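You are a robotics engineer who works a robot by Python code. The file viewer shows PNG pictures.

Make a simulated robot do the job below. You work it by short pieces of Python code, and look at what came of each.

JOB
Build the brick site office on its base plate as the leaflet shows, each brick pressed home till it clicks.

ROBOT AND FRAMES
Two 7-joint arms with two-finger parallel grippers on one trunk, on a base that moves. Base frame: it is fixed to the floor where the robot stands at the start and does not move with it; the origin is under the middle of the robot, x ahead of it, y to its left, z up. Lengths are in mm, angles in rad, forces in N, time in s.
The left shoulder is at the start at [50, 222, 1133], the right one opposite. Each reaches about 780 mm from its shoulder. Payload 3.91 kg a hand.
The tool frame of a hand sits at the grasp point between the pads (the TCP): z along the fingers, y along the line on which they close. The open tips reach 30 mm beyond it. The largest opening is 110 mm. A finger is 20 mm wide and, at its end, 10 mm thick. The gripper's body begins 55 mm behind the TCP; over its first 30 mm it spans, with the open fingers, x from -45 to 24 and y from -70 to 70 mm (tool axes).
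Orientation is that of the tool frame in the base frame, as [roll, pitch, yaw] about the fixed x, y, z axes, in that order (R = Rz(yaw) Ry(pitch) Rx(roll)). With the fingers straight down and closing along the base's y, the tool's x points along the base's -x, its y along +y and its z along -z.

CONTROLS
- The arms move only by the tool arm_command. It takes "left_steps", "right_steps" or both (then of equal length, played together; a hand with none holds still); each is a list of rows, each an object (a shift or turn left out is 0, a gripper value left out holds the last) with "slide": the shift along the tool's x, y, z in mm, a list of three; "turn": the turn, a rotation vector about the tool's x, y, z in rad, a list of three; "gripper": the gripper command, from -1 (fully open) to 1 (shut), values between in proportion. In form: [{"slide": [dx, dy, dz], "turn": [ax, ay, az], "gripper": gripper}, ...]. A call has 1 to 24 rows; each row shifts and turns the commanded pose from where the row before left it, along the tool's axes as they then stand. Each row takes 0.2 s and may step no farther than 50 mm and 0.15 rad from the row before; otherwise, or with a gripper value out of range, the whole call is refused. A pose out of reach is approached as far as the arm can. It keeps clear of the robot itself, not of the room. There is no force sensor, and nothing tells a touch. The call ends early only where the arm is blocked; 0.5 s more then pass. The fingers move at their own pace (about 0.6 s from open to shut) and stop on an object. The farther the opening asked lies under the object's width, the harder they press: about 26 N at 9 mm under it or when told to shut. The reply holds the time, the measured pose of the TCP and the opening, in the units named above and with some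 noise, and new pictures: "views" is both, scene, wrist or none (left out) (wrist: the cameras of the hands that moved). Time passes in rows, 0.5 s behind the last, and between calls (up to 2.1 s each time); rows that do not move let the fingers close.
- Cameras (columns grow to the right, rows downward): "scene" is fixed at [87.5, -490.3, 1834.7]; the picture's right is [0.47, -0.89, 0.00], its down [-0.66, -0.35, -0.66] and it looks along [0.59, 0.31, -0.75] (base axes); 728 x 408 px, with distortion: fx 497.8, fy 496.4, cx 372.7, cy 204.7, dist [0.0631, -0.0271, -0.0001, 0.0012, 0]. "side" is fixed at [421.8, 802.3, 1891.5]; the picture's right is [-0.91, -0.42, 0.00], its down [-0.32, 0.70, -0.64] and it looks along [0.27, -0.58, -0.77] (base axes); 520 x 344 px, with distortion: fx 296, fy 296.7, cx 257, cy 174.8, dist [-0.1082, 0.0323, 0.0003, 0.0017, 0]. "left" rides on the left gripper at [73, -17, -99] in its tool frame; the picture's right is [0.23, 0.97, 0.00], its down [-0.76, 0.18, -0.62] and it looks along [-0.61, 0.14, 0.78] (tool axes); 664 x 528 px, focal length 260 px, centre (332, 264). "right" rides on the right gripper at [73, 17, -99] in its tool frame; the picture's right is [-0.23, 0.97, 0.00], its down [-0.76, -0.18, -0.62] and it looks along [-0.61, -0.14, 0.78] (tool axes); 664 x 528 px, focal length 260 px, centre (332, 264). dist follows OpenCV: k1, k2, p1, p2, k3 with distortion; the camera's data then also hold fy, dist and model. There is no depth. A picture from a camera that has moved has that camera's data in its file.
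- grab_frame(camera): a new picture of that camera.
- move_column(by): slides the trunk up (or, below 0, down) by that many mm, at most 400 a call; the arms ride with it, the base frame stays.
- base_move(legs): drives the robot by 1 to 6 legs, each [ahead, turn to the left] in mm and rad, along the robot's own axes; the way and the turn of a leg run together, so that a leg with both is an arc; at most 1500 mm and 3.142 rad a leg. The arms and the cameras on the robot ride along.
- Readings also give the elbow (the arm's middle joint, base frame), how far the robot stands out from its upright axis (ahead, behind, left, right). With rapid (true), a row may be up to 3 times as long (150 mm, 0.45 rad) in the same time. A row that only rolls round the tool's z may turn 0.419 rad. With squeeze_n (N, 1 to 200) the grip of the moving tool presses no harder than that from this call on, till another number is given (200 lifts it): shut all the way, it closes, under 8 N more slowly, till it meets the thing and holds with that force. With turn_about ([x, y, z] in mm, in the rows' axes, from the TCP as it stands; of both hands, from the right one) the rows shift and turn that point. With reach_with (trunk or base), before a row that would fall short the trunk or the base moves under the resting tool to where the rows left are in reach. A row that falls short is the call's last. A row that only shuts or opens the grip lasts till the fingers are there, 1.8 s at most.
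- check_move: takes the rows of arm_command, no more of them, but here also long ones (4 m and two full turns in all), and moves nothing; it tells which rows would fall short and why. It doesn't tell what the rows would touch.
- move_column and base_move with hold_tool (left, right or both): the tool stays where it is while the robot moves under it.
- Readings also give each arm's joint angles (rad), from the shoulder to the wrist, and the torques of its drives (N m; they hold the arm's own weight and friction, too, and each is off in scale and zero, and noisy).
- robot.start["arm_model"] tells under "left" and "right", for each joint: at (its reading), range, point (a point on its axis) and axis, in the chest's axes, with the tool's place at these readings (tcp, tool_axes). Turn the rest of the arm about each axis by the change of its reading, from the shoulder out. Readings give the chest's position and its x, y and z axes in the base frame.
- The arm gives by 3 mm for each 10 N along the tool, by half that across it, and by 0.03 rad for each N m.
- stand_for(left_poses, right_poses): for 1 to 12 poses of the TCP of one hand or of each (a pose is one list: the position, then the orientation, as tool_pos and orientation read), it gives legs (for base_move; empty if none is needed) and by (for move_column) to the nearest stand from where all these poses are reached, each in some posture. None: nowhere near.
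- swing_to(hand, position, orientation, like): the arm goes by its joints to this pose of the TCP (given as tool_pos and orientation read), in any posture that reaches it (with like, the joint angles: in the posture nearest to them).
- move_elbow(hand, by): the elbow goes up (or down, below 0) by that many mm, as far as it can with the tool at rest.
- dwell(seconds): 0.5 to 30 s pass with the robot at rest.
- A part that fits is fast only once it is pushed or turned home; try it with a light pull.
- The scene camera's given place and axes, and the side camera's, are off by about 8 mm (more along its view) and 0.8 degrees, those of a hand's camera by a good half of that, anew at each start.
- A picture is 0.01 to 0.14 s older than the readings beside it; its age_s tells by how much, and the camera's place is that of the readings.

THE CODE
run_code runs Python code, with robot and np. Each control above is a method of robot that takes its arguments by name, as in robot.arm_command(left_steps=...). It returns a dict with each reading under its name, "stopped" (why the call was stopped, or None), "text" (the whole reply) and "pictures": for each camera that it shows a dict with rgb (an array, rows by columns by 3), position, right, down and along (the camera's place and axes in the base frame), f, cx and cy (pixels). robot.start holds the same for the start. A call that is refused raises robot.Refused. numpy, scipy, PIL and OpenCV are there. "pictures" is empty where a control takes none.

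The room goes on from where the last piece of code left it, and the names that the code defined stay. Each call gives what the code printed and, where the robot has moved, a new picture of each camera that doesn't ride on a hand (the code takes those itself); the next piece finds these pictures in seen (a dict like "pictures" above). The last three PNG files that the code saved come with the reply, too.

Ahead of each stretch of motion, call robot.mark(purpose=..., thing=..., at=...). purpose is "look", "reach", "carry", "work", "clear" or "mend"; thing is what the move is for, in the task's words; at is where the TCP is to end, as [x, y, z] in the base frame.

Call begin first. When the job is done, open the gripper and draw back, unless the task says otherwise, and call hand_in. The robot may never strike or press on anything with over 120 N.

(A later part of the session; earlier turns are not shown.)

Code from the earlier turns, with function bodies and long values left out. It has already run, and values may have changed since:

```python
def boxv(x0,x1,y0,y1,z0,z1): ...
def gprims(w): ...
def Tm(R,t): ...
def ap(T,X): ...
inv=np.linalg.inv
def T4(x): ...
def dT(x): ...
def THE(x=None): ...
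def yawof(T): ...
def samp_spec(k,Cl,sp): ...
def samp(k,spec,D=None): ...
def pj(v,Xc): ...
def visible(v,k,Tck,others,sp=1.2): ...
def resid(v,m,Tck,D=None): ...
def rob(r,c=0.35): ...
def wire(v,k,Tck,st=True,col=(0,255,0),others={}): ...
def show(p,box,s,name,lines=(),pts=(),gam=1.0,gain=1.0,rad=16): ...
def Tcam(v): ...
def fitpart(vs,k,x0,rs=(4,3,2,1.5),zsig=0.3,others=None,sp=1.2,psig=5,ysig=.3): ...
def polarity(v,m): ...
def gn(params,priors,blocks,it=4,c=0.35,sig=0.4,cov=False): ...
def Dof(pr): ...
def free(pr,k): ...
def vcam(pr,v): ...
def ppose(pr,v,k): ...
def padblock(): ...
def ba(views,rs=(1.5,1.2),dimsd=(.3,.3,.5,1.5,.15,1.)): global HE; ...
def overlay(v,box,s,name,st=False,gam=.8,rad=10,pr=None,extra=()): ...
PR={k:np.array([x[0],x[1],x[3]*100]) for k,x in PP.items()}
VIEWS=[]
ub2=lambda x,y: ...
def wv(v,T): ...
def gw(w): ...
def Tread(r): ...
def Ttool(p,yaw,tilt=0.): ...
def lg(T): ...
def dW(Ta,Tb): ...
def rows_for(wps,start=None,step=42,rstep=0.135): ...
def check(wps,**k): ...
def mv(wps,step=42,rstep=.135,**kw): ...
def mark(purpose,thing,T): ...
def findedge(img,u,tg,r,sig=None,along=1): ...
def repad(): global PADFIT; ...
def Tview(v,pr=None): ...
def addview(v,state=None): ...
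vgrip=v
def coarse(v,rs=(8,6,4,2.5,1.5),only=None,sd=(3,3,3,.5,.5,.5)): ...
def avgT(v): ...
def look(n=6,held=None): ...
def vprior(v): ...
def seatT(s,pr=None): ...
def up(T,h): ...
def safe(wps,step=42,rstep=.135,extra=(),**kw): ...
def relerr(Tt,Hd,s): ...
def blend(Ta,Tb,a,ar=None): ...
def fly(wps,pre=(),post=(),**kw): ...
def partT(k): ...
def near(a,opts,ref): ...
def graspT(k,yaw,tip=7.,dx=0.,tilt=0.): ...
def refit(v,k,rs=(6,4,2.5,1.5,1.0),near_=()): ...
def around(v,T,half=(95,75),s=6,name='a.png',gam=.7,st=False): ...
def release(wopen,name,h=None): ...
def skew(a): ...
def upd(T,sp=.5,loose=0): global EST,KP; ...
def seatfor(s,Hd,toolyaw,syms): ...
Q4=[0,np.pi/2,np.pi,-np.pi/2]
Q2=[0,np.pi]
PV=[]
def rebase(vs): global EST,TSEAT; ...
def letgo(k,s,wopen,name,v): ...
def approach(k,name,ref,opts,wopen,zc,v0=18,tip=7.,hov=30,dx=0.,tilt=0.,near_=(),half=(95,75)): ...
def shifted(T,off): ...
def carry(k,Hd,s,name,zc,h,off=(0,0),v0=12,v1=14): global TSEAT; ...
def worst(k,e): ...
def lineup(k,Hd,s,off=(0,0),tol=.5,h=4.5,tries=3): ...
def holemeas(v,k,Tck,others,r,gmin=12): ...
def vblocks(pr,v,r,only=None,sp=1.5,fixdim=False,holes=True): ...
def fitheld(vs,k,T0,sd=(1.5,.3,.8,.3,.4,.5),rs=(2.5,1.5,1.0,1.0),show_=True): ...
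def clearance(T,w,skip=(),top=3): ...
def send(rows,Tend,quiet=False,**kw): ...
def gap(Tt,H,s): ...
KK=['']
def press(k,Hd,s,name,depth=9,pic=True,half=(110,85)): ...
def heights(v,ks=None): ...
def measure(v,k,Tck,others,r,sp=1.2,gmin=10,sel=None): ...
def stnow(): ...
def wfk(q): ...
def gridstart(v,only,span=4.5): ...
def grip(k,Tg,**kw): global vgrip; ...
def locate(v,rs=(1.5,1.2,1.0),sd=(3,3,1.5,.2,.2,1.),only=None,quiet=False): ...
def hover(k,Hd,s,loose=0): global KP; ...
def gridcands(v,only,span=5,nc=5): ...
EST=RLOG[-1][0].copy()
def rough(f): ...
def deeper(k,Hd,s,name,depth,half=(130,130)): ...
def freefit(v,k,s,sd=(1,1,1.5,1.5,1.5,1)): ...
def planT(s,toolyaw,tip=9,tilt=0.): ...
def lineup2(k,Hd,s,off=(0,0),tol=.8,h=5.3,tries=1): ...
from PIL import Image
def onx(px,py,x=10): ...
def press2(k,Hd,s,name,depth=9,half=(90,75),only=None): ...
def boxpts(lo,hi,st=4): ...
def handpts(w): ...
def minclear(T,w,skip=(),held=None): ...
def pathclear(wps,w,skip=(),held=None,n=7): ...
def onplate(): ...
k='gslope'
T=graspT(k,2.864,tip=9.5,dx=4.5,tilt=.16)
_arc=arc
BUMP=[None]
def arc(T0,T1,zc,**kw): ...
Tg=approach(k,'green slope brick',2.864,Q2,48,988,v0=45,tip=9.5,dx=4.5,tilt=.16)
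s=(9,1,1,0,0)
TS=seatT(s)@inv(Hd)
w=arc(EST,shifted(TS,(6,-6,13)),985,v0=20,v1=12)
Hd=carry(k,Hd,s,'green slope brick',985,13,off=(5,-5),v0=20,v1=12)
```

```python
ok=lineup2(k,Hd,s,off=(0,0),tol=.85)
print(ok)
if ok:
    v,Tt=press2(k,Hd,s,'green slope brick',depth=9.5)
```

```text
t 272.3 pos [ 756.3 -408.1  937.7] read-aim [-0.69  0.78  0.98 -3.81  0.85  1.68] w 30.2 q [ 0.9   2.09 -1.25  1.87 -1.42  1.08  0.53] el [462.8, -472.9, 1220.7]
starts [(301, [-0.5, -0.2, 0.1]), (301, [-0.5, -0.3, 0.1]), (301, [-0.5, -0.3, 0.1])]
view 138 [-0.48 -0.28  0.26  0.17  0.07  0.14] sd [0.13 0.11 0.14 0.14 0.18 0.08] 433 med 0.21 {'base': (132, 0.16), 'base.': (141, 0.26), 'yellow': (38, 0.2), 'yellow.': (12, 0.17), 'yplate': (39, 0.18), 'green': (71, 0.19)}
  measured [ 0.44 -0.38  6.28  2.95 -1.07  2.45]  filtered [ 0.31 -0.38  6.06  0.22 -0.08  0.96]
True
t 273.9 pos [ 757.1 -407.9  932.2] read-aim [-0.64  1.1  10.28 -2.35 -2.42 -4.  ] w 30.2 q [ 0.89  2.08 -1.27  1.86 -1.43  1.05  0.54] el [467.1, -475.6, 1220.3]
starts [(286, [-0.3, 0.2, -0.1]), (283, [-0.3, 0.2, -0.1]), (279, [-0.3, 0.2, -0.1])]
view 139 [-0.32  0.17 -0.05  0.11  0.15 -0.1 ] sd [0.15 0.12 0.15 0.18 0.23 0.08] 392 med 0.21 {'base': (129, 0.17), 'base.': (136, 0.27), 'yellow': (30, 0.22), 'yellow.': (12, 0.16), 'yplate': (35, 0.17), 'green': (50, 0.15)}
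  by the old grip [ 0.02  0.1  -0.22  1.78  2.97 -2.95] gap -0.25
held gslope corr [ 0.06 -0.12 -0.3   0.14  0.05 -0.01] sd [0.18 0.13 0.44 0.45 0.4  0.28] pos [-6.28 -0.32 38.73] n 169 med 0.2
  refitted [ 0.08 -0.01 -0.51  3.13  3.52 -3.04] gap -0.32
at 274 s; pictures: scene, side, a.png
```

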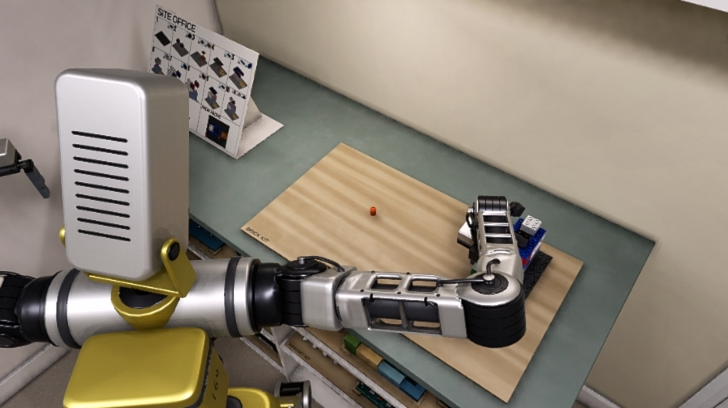

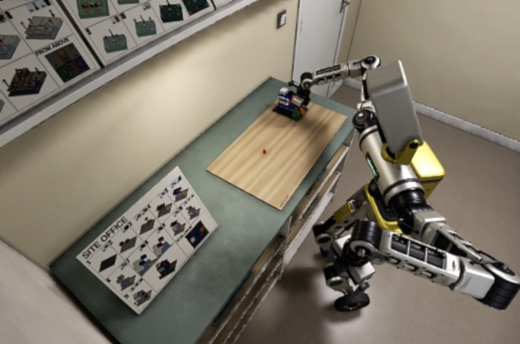

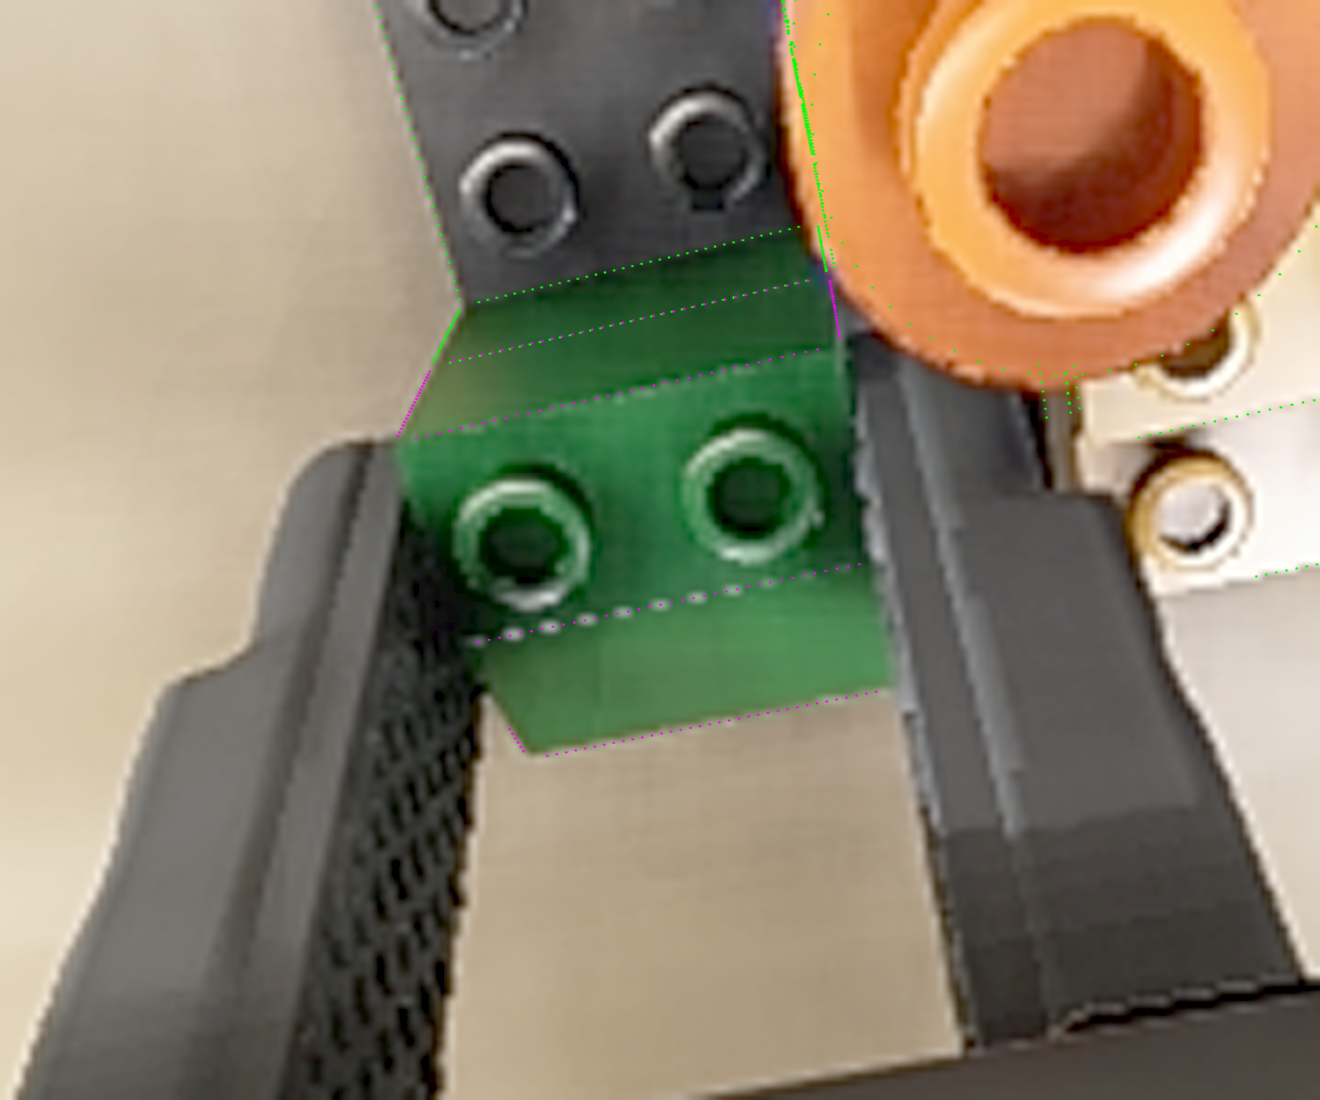

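```python
letgo(k,s,37,'green slope brick',v)
y0=PR['base'][2]/100-np.pi
for ty,tl in ((y0+np.pi/2,-.22),(y0+np.pi/2,-.28),(y0+np.pi/2,-.34),(y0+1.3,-.3),(y0+1.0,-.3),(y0-np.pi/2,.2)):
    T=planT((.5,.5,0,0,0),ty,tip=10,tilt=tl); print(round(ty,2),tl,np.round(T[:3,3]),minclear(T,24,('base','orA')),minclear(T,24,('orA',))['fingers'])
```

```text
plate [ 812.84 -466.5   297.92] shift [ 0.37 -0.11  0.17 -0.06]
1.41 -0.22 [ 894. -416.  913.] {'fingers': (15.7, 'grey'), 'body': (8.9, 'blueplate'), 'upper': (21.7, 'orB'), 'camera': (95.4, 'blueplate')} (2.5, 'base')
1.41 -0.28 [ 894. -415.  912.] {'fingers': (15.9, 'grey'), 'body': (11.5, 'blueplate'), 'upper': (24.6, 'orB'), 'camera': (100.5, 'blueplate')} (1.9, 'base')
1.41 -0.34 [ 895. -413.  912.] {'fingers': (15.9, 'grey'), 'body': (15.4, 'blueplate'), 'upper': (27.5, 'orB'), 'camera': (105.6, 'blueplate')} (1.3, 'base')
1.14 -0.3 [ 897. -415.  912.] {'fingers': (19.3, 'grey'), 'body': (13.5, 'blueplate'), 'upper': (32.5, 'white'), 'camera': (103.5, 'blueplate')} (2.5, 'base')
0.84 -0.3 [ 899. -416.  912.] {'fingers': (17.5, 'grey'), 'body': (13.0, 'blueplate'), 'upper': (30.6, 'white'), 'camera': (102.8, 'blueplate')} (3.3, 'base')
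-1.73 0.2 [ 894. -417.  913.] {'fingers': (15.6, 'grey'), 'body': (18.2, 'blueplate'), 'upper': (21.0, 'orB'), 'camera': (15.4, 'white')} (2.6, 'base')
at 275 s; pictures: scene, side
```

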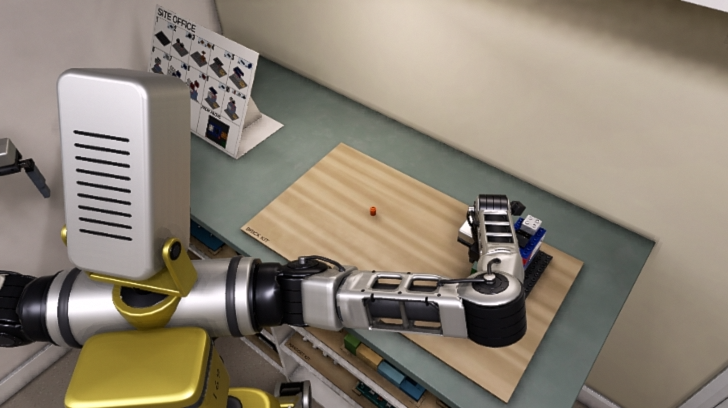

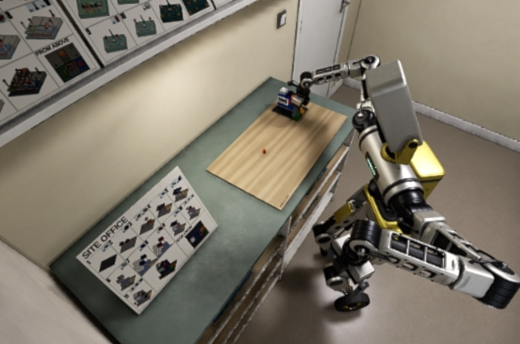

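```python
k='orA'; PR[k][2]=100*(y0+np.pi/2)
T=graspT(k,y0+np.pi/2,tip=10.5,tilt=-.25)
BUMP[0]=(0,(24,-14))
w=arc(EST,up(T,30),995,v0=32,v1=4); pathclear(w[:8],37,skip=('base',),n=8)
Tpl=planT((.5,.5,0,0,0),y0+np.pi/2,tip=10.5,tilt=-.25)
c=robot.check_move(right_steps=rows_for(w[1::2]+[w[-1],(T,None),(up(T,60),None),(up(Tpl,60),None),(up(Tpl,-6),None)],step=200,rstep=1))['text']; print(c)
assert 'every row' in c and min(min(x[0] for x in minclear(q[0],37,('base',)).values()) for q in w[2:9])>14
Tg=approach(k,'orange round brick',y0+np.pi/2,[0],32,995,v0=32,tip=10.5,tilt=-.25)
BUMP[0]=None
print(np.round(dW(EST,Tg),1))
```

```text
0 [ 757. -409.  952.] {'fingers': (3.8, 'gslope'), 'body': (29.3, 'orB'), 'upper': (56.2, 'orB'), 'camera': (50.2, 'orB')}
1 [ 753. -399.  980.] {'fingers': (21.2, 'redB'), 'body': (56.1, 'orB'), 'upper': (85.1, 'orB'), 'camera': (78.9, 'orB')}
2 [ 747. -364.  993.] {'fingers': (42.9, 'orB'), 'body': (69.7, 'orB'), 'upper': (99.0, 'orB'), 'camera': (96.3, 'orB')}
3 [ 750. -332.  995.] {'fingers': (55.6, 'gslope'), 'body': (78.1, 'orB'), 'upper': (103.6, 'orB'), 'camera': (115.8, 'orB')}
4 [ 756. -304.  995.] {'fingers': (74.7, 'gslope'), 'body': (93.3, 'orB'), 'upper': (113.6, 'orB'), 'camera': (141.4, 'orB')}
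5 [ 764. -276.  995.] {'fingers': (98.4, 'gslope'), 'body': (108.2, 'orB'), 'upper': (125.3, 'orB'), 'camera': (171.3, 'orB')}
6 [ 772. -249.  995.] {'fingers': (124.2, 'gslope'), 'body': (125.8, 'orB'), 'upper': (138.4, 'orB'), 'camera': (193.7, 'orA')}
7 [ 780. -222.  995.] {'fingers': (112.8, 'orA'), 'body': (150.4, 'orB'), 'upper': (159.4, 'orB'), 'camera': (180.8, 'orA')}
every row is in reach
yaw 1.408414194603909
t 278.5 pos [ 811.  -100.1  934.6] read-aim [ 0.81  0.67 -1.85 -1.08 -0.4  -1.27] w 31.6 q [ 1.42  1.01 -1.43  1.62 -1.71  1.84 -0.27] el [681.4, -308.1, 1114.5]
refit orA [ 808.31 -108.91  140.84] moved [-0.68 -0.82  0.  ] view [-0.02  0.02 -0.24  0.    0.02 -0.  ] {'orA': (104, 0.15), 'orA.': (12, 0.19)}
[ 1.1  0.9 29.1 -0.3 -0.  -0.2]
at 278 s; pictures: scene, side, c.png
```

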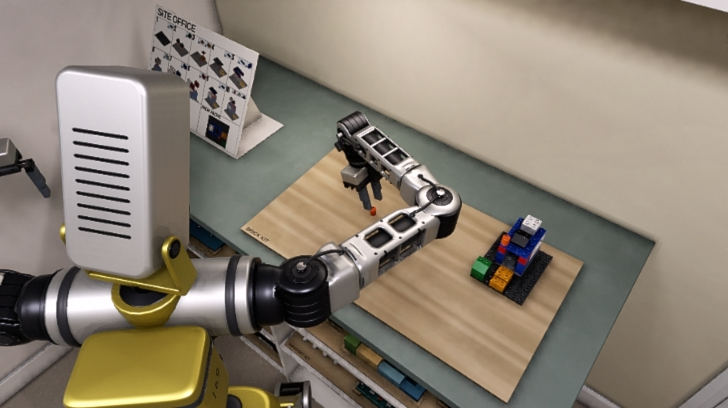

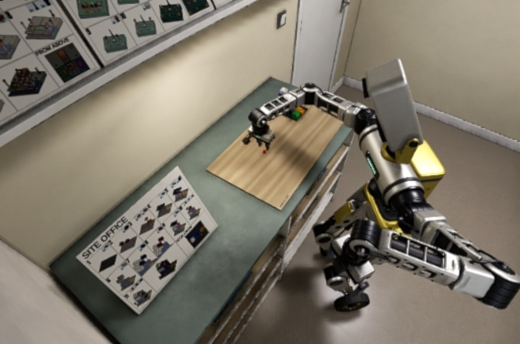

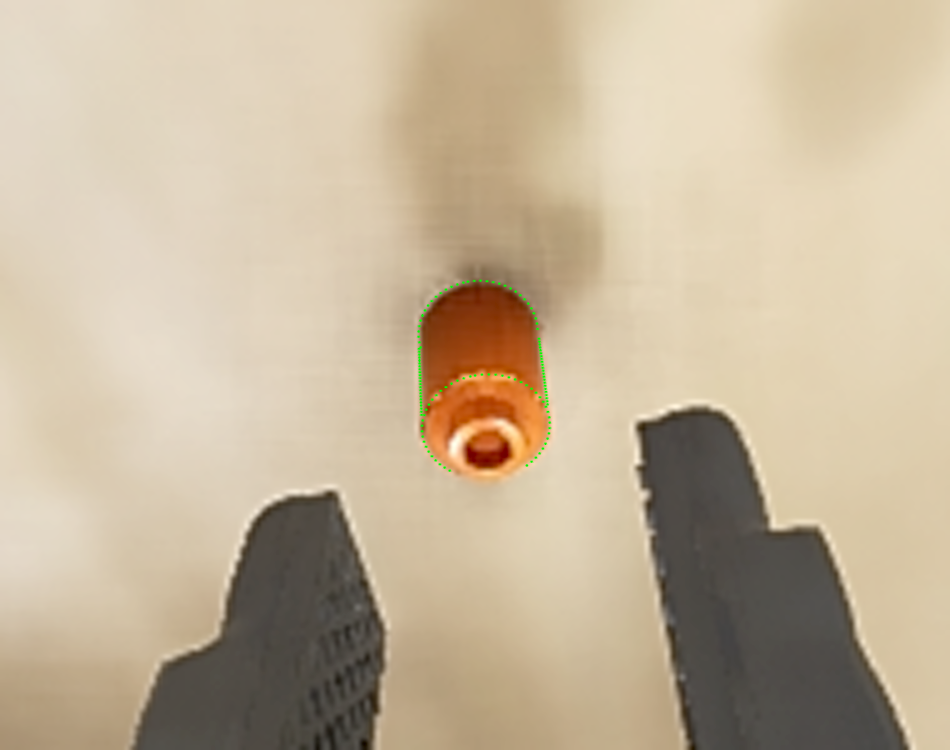

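```python
Hd=grip(k,Tg)
s=seatfor((.5,.5,0,0,0),Hd,y0+np.pi/2,Q4)
TS=seatT(s)@inv(Hd); print(s,TS[:3,3],yawof(TS),minclear(TS,24,('base',)))
print('brick bottom by readings',(vgrip['Tt']@Hd)[:3,3]-[0,0,PR['zb'][0]],'by aim',(Tg@Hd)[:3,3]-[0,0,PR['zb'][0]])
w=arc(EST,shifted(TS,(-2,-6,13)),955,v0=18,v1=8); pathclear(w,16,held=(k,Hd),n=6)
```

```text
t 280.0 pos [810.7 -99.6 908.2] read-aim [ 1.19  1.99  1.75 -1.4  -2.31 -2.77] w 14.5 q [ 1.37  1.   -1.44  1.61 -1.74  1.78 -0.26] el [682.7, -308.6, 1105.0]
held orA corr [-1.44  0.02  0.09 -0.    0.01 -0.  ] sd [0.49 0.16 0.5  0.2  0.2  0.  ] pos [ 1.18 -0.22 41.83] n 53 med 0.32
(0.5, 0.5, 0, 0, -1.5707963267948966) [ 894.66 -413.79  914.1 ] 1.408425573562831 {'fingers': (17.1, 'grey'), 'body': (12.2, 'blueplate'), 'upper': (25.3, 'orB'), 'camera': (100.0, 'blueplate')}
brick bottom by readings [ 808.6  -108.44    0.31] by aim [ 807.8  -110.64   -1.26]
4 [ 852. -251.  955.] {'fingers': (142.8, 'gslope'), 'body': (161.3, 'orB'), 'upper': (168.6, 'orB'), 'camera': (248.4, 'gslope'), 'held': (143.7, 'base')}
5 [ 864. -293.  955.] {'fingers': (110.2, 'base'), 'body': (122.9, 'orB'), 'upper': (133.0, 'orB'), 'camera': (218.5, 'gslope'), 'held': (105.9, 'base')}
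6 [ 876. -335.  955.] {'fingers': (76.9, 'base'), 'body': (85.6, 'orB'), 'upper': (100.4, 'orB'), 'camera': (182.1, 'blueplate'), 'held': (70.2, 'base')}
7 [ 888. -376.  954.] {'fingers': (52.3, 'base'), 'body': (51.8, 'orB'), 'upper': (74.3, 'orB'), 'camera': (145.0, 'blueplate'), 'held': (41.6, 'base')}
8 [ 896. -404.  945.] {'fingers': (26.1, 'blue6a'), 'body': (32.9, 'orB'), 'upper': (56.8, 'orB'), 'camera': (117.3, 'blueplate'), 'held': (26.8, 'blue6a')}
9 [ 898. -408.  927.] {'fingers': (18.1, 'base'), 'body': (23.3, 'orB'), 'upper': (39.2, 'orB'), 'camera': (108.1, 'blueplate'), 'held': (9.0, 'base')}
at 280 s; pictures: scene, side, c.png
```

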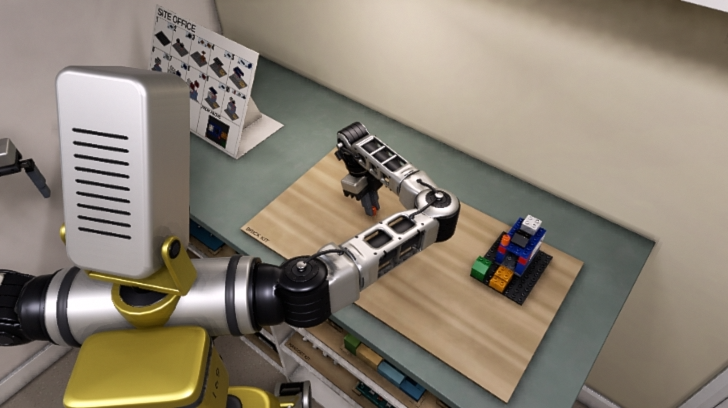

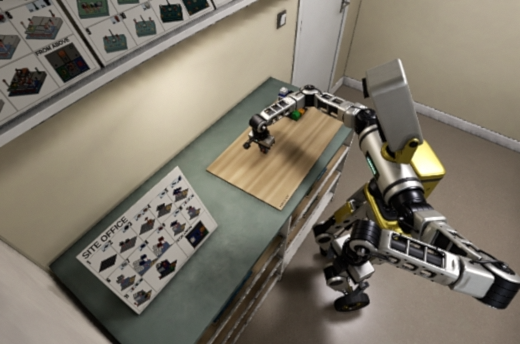

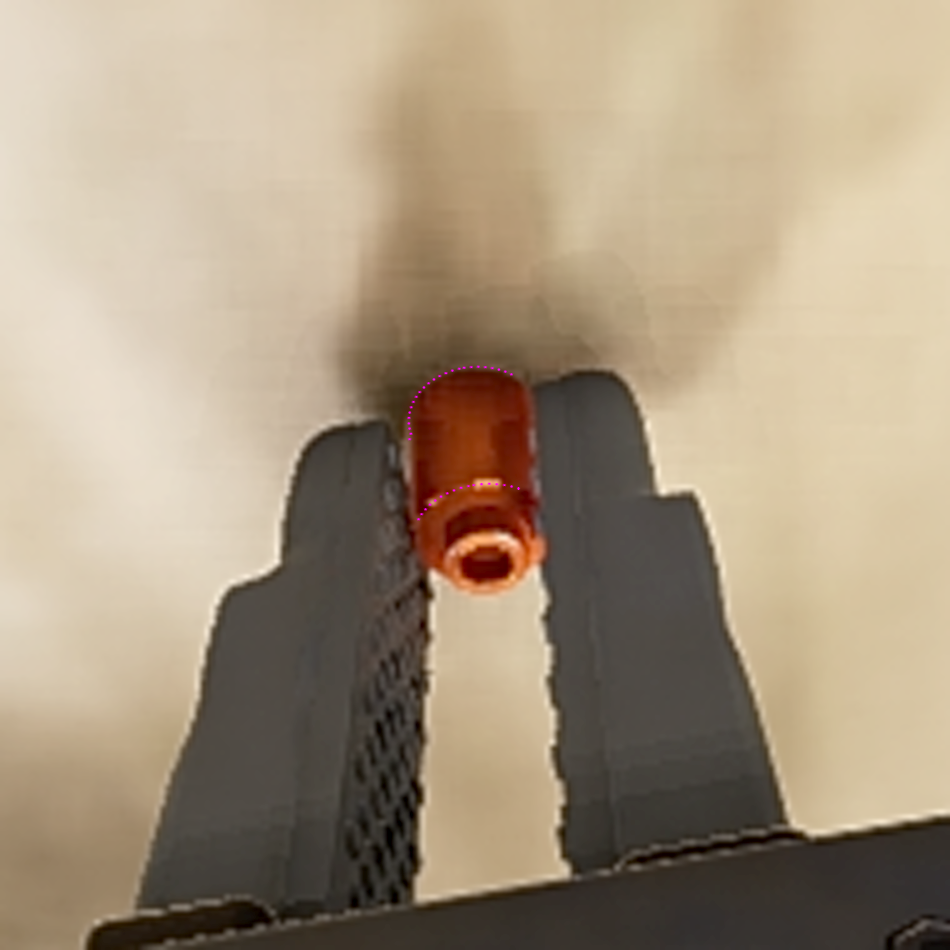

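```python
LOW=['base','blackB','blackA','grey','blue6a','blue2c','yellow','green']
Hd=carry(k,Hd,s,'orange round brick',955,13,off=(-2,-5),v0=18,v1=8)
v=VIEWS[-1]
print('brick bottom by readings at the grip',(vgrip['Tt']@Hd)[:3,3]-[0,0,PR['zb'][0]])
```

```text
t 282.5 pos [ 896.8 -408.4  928.6] read-aim [-0.64  0.78  1.5  -0.42 -2.52 -2.77] w 14.5 q [ 1.35  1.4  -1.38  1.08 -1.83  1.62 -1.19] el [621.6, -406.7, 1125.9]
starts [(695, [0.8, -1.0, -0.7]), (695, [0.8, -1.0, -0.8]), (690, [0.8, -1.0, -0.7])]
view 142 [ 0.84 -1.02 -0.61 -0.01  0.11 -0.72] sd [0.13 0.1  0.19 0.14 0.17 0.08] 876 med 0.17 {'base': (268, 0.15), 'base.': (167, 0.23), 'blackB': (68, 0.17), 'yellow': (31, 0.32), 'grey': (84, 0.14), 'blue2c': (33, 0.25), 'blue6a': (128, 0.18), 'green': (97, 0.2)}
  measured [-0.22 -6.7  14.47 -0.14  0.41  4.99]  filtered [-0.29 -6.61 14.38  0.12  0.14  3.22]
held orA corr [-1.59  0.09  0.1  -0.   -0.   -0.  ] sd [0.41 0.13 0.45 0.2  0.2  0.  ] pos [ 1.03 -0.29 41.86] n 104 med 0.24
brick bottom by readings at the grip [ 808.51 -108.58    0.32]
at 282 s; pictures: scene, side, b.png
```

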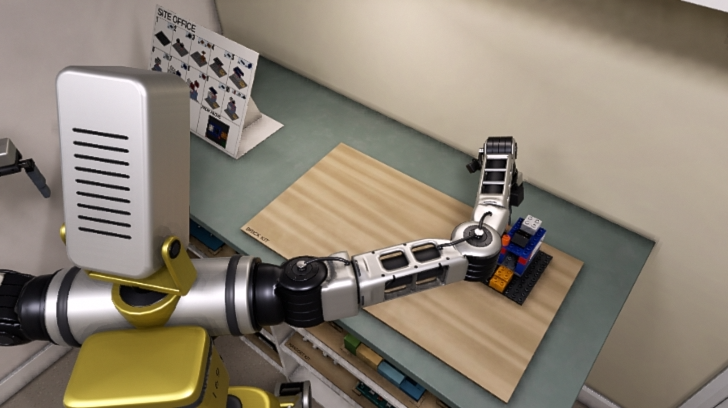

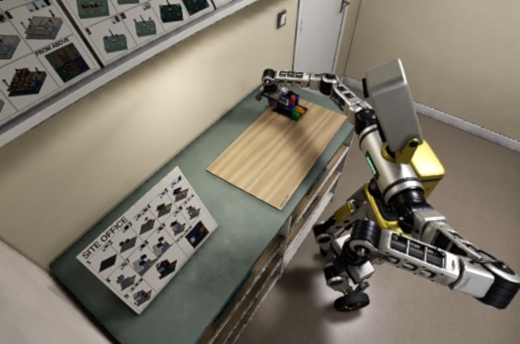

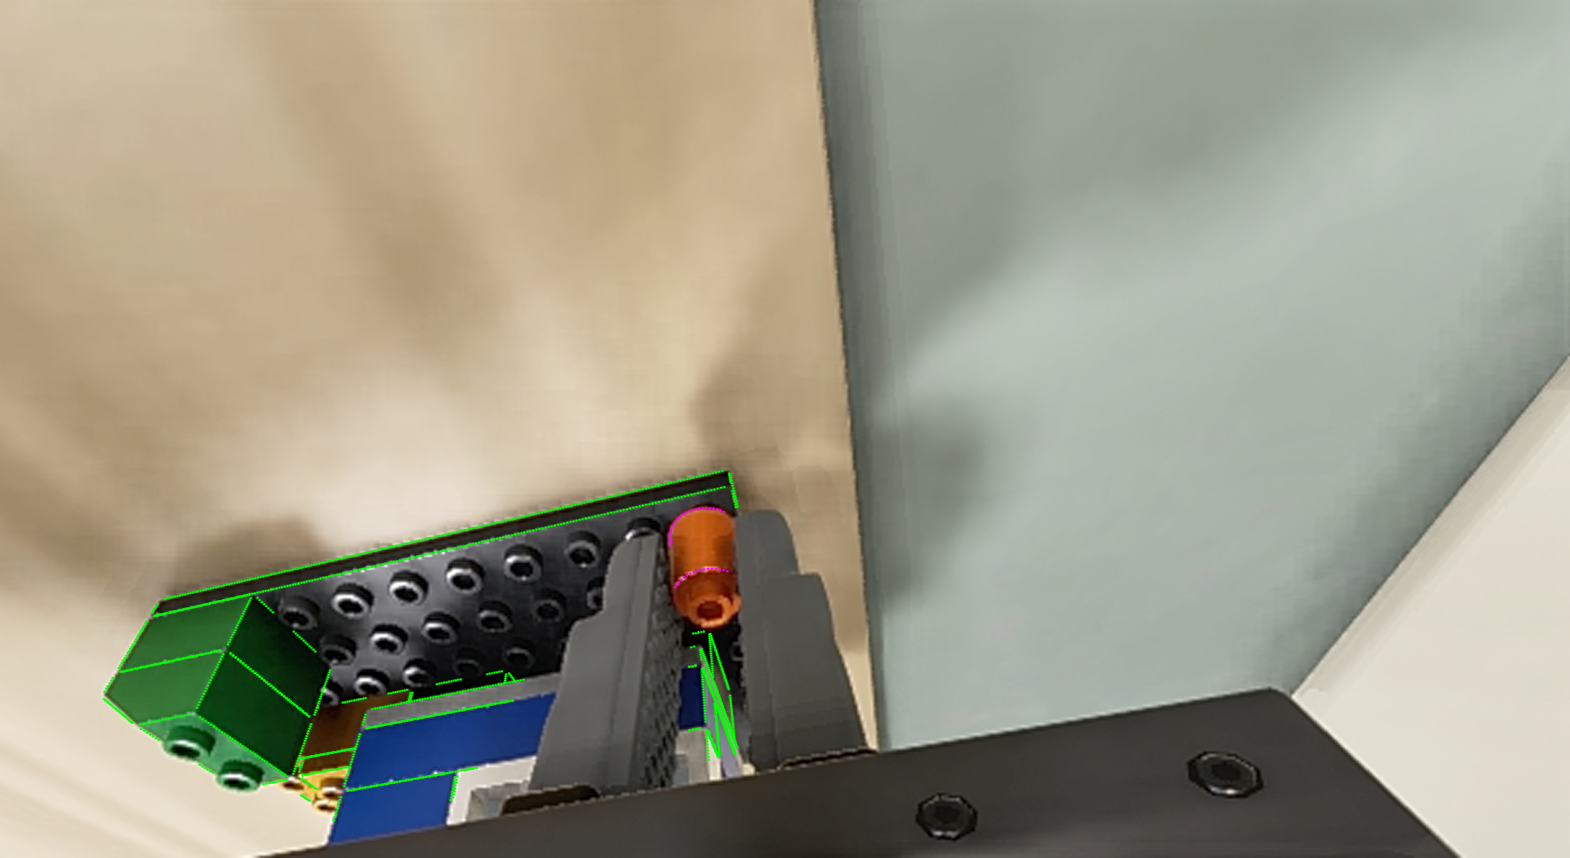

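```python
Hd=Hd.copy(); Hd[:3,3]+=vgrip['Tt'][:3,:3].T@np.array([-.03,-.3,-.33]); TSEAT=seatT(s)@inv(Hd)
ok=lineup2(k,Hd,s,off=(0,0),tol=.6,h=5.8,tries=1)
print(ok)
e=relerr(Tview(VIEWS[-1]),Hd,s)
if np.hypot(e[0],e[1])<1.0:
    mark('work','orange round brick',TSEAT)
    safe([(shifted(TSEAT,(0,0,2.2)),None,1.5)])
    v=look(held=(k,Hd)); Tr=locate(v,only=onplate()); e=relerr(Tr,Hd,s); print(e)
    around(v,Tr@Hd,half=(70,60),s=9,gam=.6)
```

```text
t 283.1 pos [ 895.6 -414.7  921.8] read-aim [ 0.82 -1.35  1.58 -0.3  -2.51 -2.77] w 14.5 q [ 1.33  1.41 -1.38  1.07 -1.81  1.6  -1.2 ] el [619.5, -407.1, 1124.0]
starts [(640, [1.8, -1.3, -0.8]), (640, [1.8, -1.3, -0.8]), (637, [1.8, -1.3, -0.7])]
view 143 [ 1.8  -1.27 -0.59 -0.06  0.1  -0.74] sd [0.12 0.09 0.19 0.14 0.17 0.08] 862 med 0.18 {'base': (266, 0.15), 'base.': (165, 0.2), 'blackB': (56, 0.23), 'blackA': (6, 0.78), 'yellow': (37, 0.32), 'grey': (86, 0.12), 'blue2c': (26, 0.34), 'blue6a': (124, 0.17), 'green': (96, 0.21)}
  measured [-0.19 -1.42  7.22 -1.92  0.24  4.82]  filtered [-0.13 -1.05  6.92 -0.11  0.04  1.91]
t 283.6 pos [ 895.8 -414.9  919.4] read-aim [ 1.02 -1.55 -0.42 -0.3  -2.51 -2.77] w 14.5 q [ 1.32  1.41 -1.38  1.06 -1.81  1.59 -1.2 ] el [620.3, -406.2, 1125.4]
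starts [(633, [0.9, -0.6, -0.7]), (628, [1.0, -0.6, -0.7]), (621, [1.0, -0.6, -0.7])]
view 144 [ 0.99 -0.58 -0.93 -0.03  0.14 -0.68] sd [0.12 0.09 0.19 0.14 0.17 0.08] 839 med 0.18 {'base': (268, 0.15), 'base.': (157, 0.2), 'blackB': (54, 0.18), 'blackA': (6, 0.9), 'yellow': (31, 0.33), 'grey': (85, 0.11), 'blue2c': (22, 0.41), 'blue6a': (122, 0.22), 'green': (94, 0.27)}
  measured [-0.53  0.25  5.19 -1.   -0.58  4.73]  filtered [-0.4   0.22  5.24 -0.07 -0.04  1.36]
True
t 284.5 pos [ 895.9 -415.6  916.3] read-aim [  1.12  -2.25  -0.32  -1.3   -2.34 -13.77] w 14.5 q [ 1.32  1.41 -1.38  1.06 -1.81  1.59 -1.19] el [618.2, -404.1, 1124.8]
starts [(628, [0.3, -1.6, -0.6]), (626, [0.3, -1.6, -0.6]), (467, [0.3, -2.9, -0.9])]
view 145 [ 0.35 -1.53 -1.13  0.01  0.12 -0.61] sd [0.12 0.08 0.18 0.14 0.17 0.08] 830 med 0.18 {'base': (266, 0.14), 'base.': (161, 0.21), 'blackB': (53, 0.23), 'yellow': (31, 0.23), 'grey': (87, 0.15), 'blue2c': (21, 0.38), 'blue6a': (112, 0.18), 'green': (99, 0.27)}
[ 0.01  0.98  2.47 -0.24  0.9  -6.01]
at 285 s; pictures: scene, side, a.png
```

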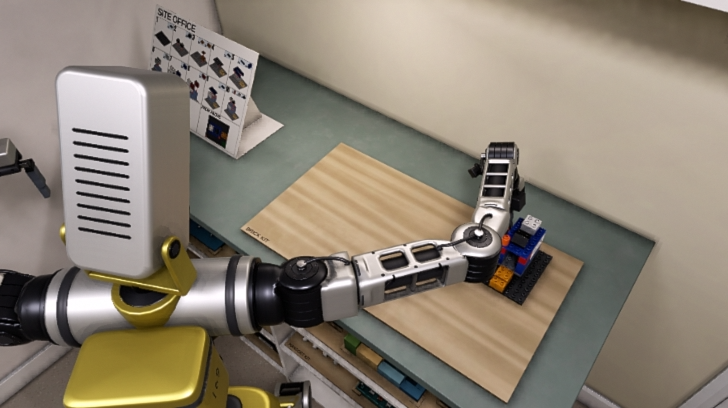

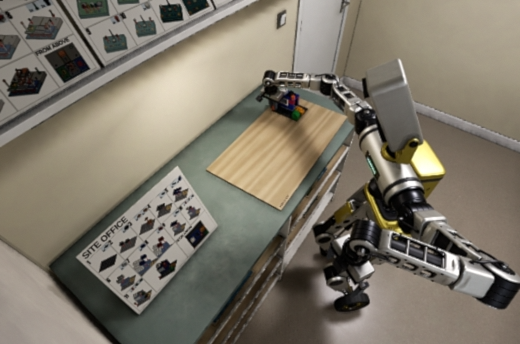

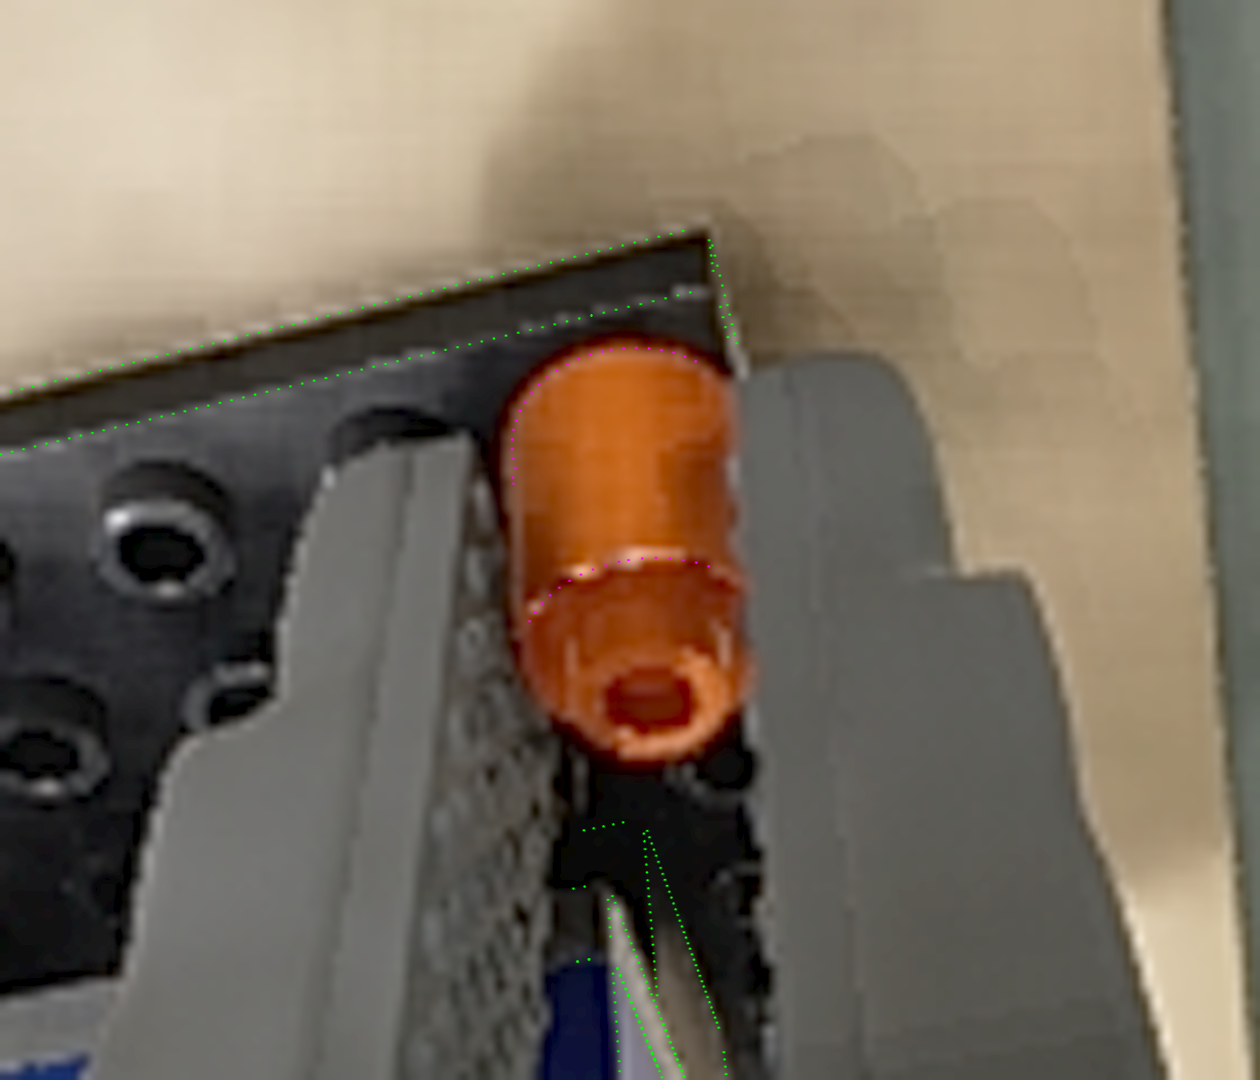

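```python
z_=EST[:3,2]; e_=np.array([0,0,-1.]); d=e_+z_*(z_@e_); d=d/abs(d[2])
T1=EST.copy(); T1[:3,3]+=d*3; T2=EST.copy(); T2[:3,3]+=d*8.5
e0=e.copy()
safe([(T1,None,1.6),(T2,None,3)])
v=look(held=(k,Hd)); Tt=locate(v,only=onplate(),sd=(2,2,2.5,.3,.3,.4)); e=relerr(Tt,Hd,s); KK[0]=k
print(e,'gap',gap(Tt,Hd,s),'went down',e0[2]-e[2])
H2=fitheld([v],k,Hd,sd=(1,1,1.5,.5,.5,.001)); print(relerr(Tt,H2,s),'gap',gap(Tt,H2,s))
around(v,Tt@Hd,half=(70,60),s=9,gam=.6)
```

```text
t 285.5 pos [ 894.9 -415.8  913.3] read-aim [  0.29  -1.41   5.18  -3.76  -4.86 -13.02] w 14.5 q [ 1.31  1.4  -1.39  1.05 -1.81  1.57 -1.19] el [621.7, -407.3, 1122.2]
starts [(604, [1.0, -1.3, -0.6]), (604, [1.0, -1.3, -0.6]), (604, [1.0, -1.3, -0.6])]
view 146 [ 0.99 -1.22 -0.17 -0.01  0.32 -0.59] sd [0.13 0.09 0.23 0.18 0.23 0.08] 806 med 0.18 {'base': (268, 0.15), 'base.': (168, 0.22), 'blackB': (50, 0.15), 'blackA': (6, 0.53), 'yellow': (30, 0.35), 'grey': (94, 0.15), 'blue2c': (13, 0.43), 'blue6a': (78, 0.17), 'green': (99, 0.22)}
[-0.02  0.98 -0.84 -1.07  3.8  -6.83] gap 0.13 went down 3.3090847837762567
held orA corr [-0.06  0.17 -0.03  0.01  0.   -0.  ] sd [0.62 0.21 0.71 0.47 0.48 0.  ] pos [ 0.76 -0.45 42.3 ] n 52 med 0.16
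[ 0.15  1.05 -0.86 -1.06  3.73 -6.83] gap 0.19
at 286 s; pictures: scene, side, a.png
```

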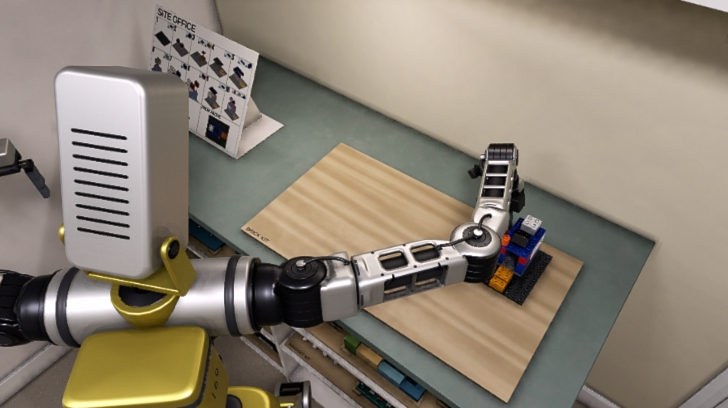

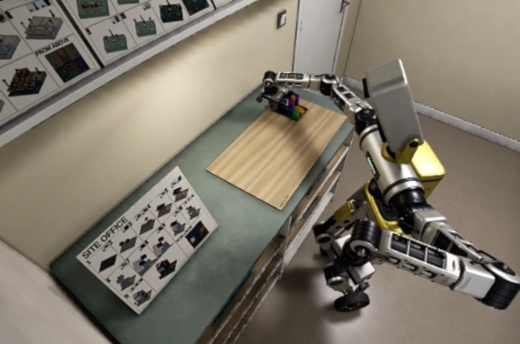

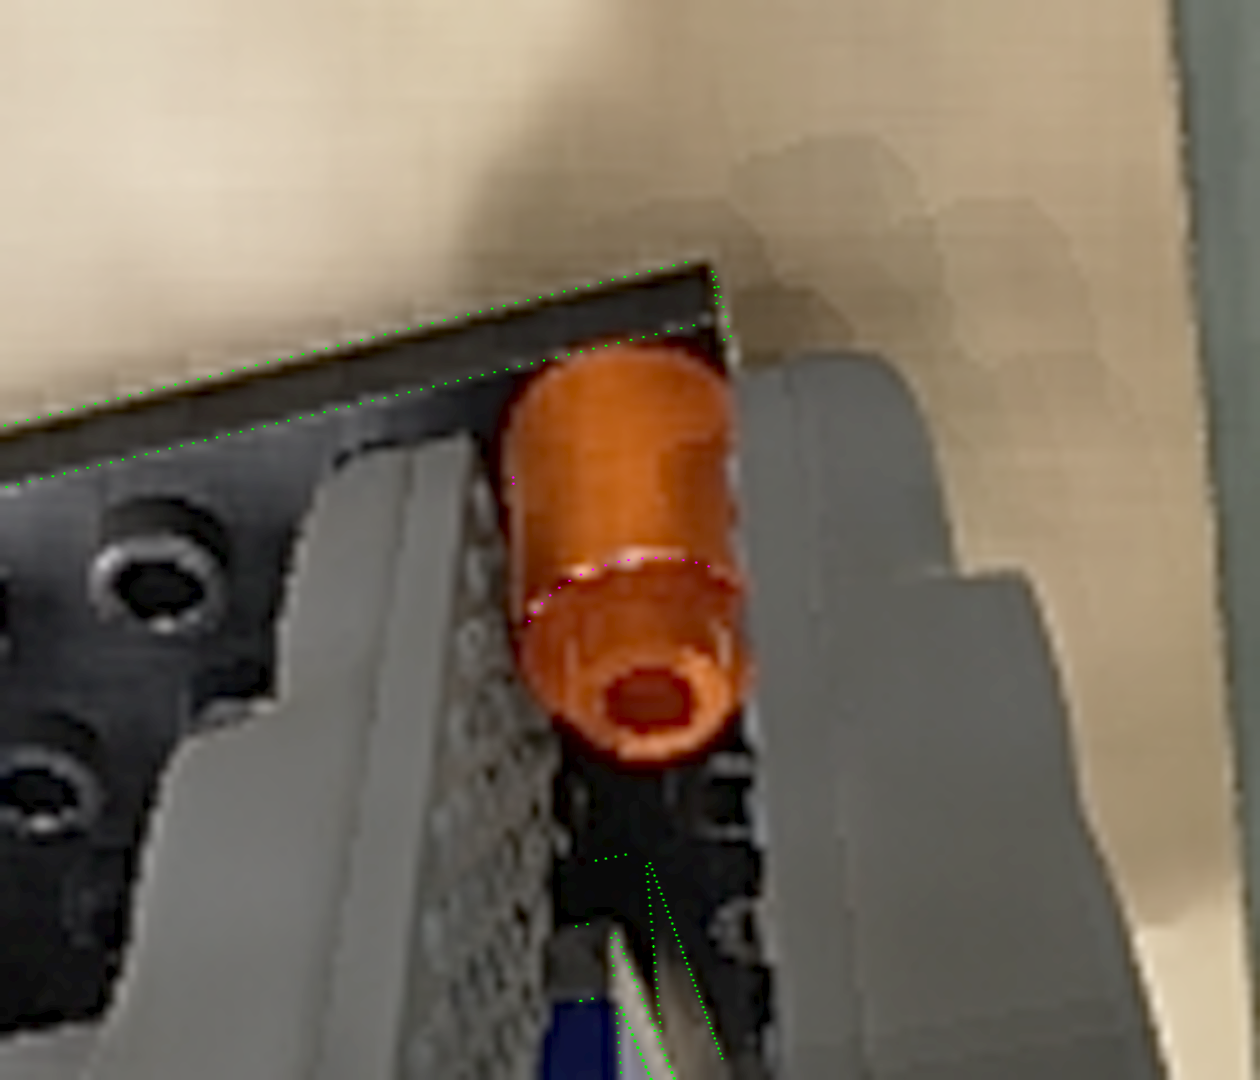

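```python
TSEAT=EST.copy(); TSEAT[:3,3]-=d*5.2
PV.clear()
letgo(k,s,28,'orange round brick',v)
Tend=shifted(EST,(40,-75,150))
mark('clear','orange round brick',Tend)
w=[(shifted(EST,(0,-3,14)),None),(shifted(EST,(0,-11,38)),None),(shifted(EST,(6,-26,72)),gw(60)),(shifted(EST,(18,-46,108)),None),(shifted(EST,(32,-65,136)),None),(Tend,None)]
pathclear(w[:2],28,skip=('base',)); pathclear(w[2:],60,skip=('base',))
fly(w)
LOW=None
v=look(n=8); Tt=locate(v,only=onplate()); heights(v)
overlay(v,(120,60,520,330),3.6,'b.png',gam=.7)
Image.fromarray(np.uint8(np.clip(255*(np.clip(v['rgb'][60:330,120:520],0,255)/255.)**.7,0,255))).resize((1440,972),Image.BICUBIC).save('a.png')
```

```text
plate [ 813.66 -467.37  297.52] shift [ 1.03 -1.19  0.09 -5.73]
0 [ 896. -412.  927.] {'fingers': (6.0, 'orA'), 'body': (20.3, 'orB'), 'upper': (37.6, 'orB'), 'camera': (105.1, 'blueplate')}
1 [ 898. -404.  951.] {'fingers': (24.3, 'orA'), 'body': (37.4, 'orB'), 'upper': (62.4, 'orB'), 'camera': (120.2, 'blueplate')}
0 [ 894. -388.  985.] {'fingers': (41.9, 'blueplate'), 'body': (70.8, 'orB'), 'upper': (98.5, 'orB'), 'camera': (149.5, 'blueplate')}
1 [ 886. -367. 1021.] {'fingers': (66.9, 'blueplate'), 'body': (110.8, 'orB'), 'upper': (138.9, 'orB'), 'camera': (186.3, 'orB')}
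2 [ 875. -346. 1049.] {'fingers': (89.3, 'orB'), 'body': (144.4, 'orB'), 'upper': (171.9, 'orB'), 'camera': (212.9, 'orB')}
3 [ 869. -334. 1063.] {'fingers': (103.2, 'orB'), 'body': (161.5, 'orB'), 'upper': (188.7, 'orB'), 'camera': (227.4, 'orB')}
t 288.3 pos [ 868.2 -335.1 1062.9] read-aim [-0.52 -0.74  0.28 -4.42 -2.78 -6.51] w 59.9 q [ 1.9   1.36 -1.61  1.31 -1.8   2.01 -0.99] el [623.3, -395.2, 1161.6]
starts [(1418, [-1.2, 1.1, 0.1]), (1417, [-1.2, 1.1, 0.1]), (1417, [-1.2, 1.1, 0.1])]
view 147 [-0.95  1.04 -1.04 -0.01  0.5   0.09] sd [0.27 0.27 0.16 0.13 0.12 0.1 ] 1796 med 0.15 {'base': (268, 0.06), 'yellow': (19, 0.29), 'yplate': (20, 0.2), 'grey': (160, 0.17), 'blue6a': (170, 0.09), 'winA': (162, 0.1), 'blue2a': (67, 0.29), 'redB': (77, 0.16), 'blueplate': (203, 0.19), 'white': (117, 0.13), 'orB': (85, 0.29), 'kslope': (152, 0.19), 'green': (93, 0.24), 'gslope': (114, 0.17), 'orA': (89, 0.24)}
    yellow dz 0.51 +- 0.6 tilt [-0.1  0.1] n 31
    yplate dz 0.19 +- 0.46 tilt [0.1 0.3] n 30
    grey dz 0.33 +- 0.25 tilt [-0.9 -1.8] n 242
    blue6a dz 0.07 +- 0.18 tilt [-0.3 -2.2] n 257
    winA dz 0.01 +- 0.19 tilt [-2.9  1.2] n 240
    blue2a dz 0.09 +- 0.32 tilt [-0.1  0.1] n 99
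    redB dz -0.08 +- 0.23 tilt [1.1 0.6] n 115
    blueplate dz -0.14 +- 0.15 tilt [-5.2  1.7] n 403
    white dz -0.08 +- 0.19 tilt [-1.1 -1.3] n 223
    orB dz 0.07 +- 0.25 tilt [-0.6 -1.1] n 138
    kslope dz 0.06 +- 0.2 tilt [0.2 1.5] n 254
    green dz -6.1 +- 0.4 tilt [ 0.4 -1.3] n 95
    gslope dz 0.15 +- 0.28 tilt [-0.3  1.9] n 172
    orA dz 0.13 +- 0.37 tilt [0.2 0.9] n 143
at 288 s; pictures: scene, side, b.png, a.png
```

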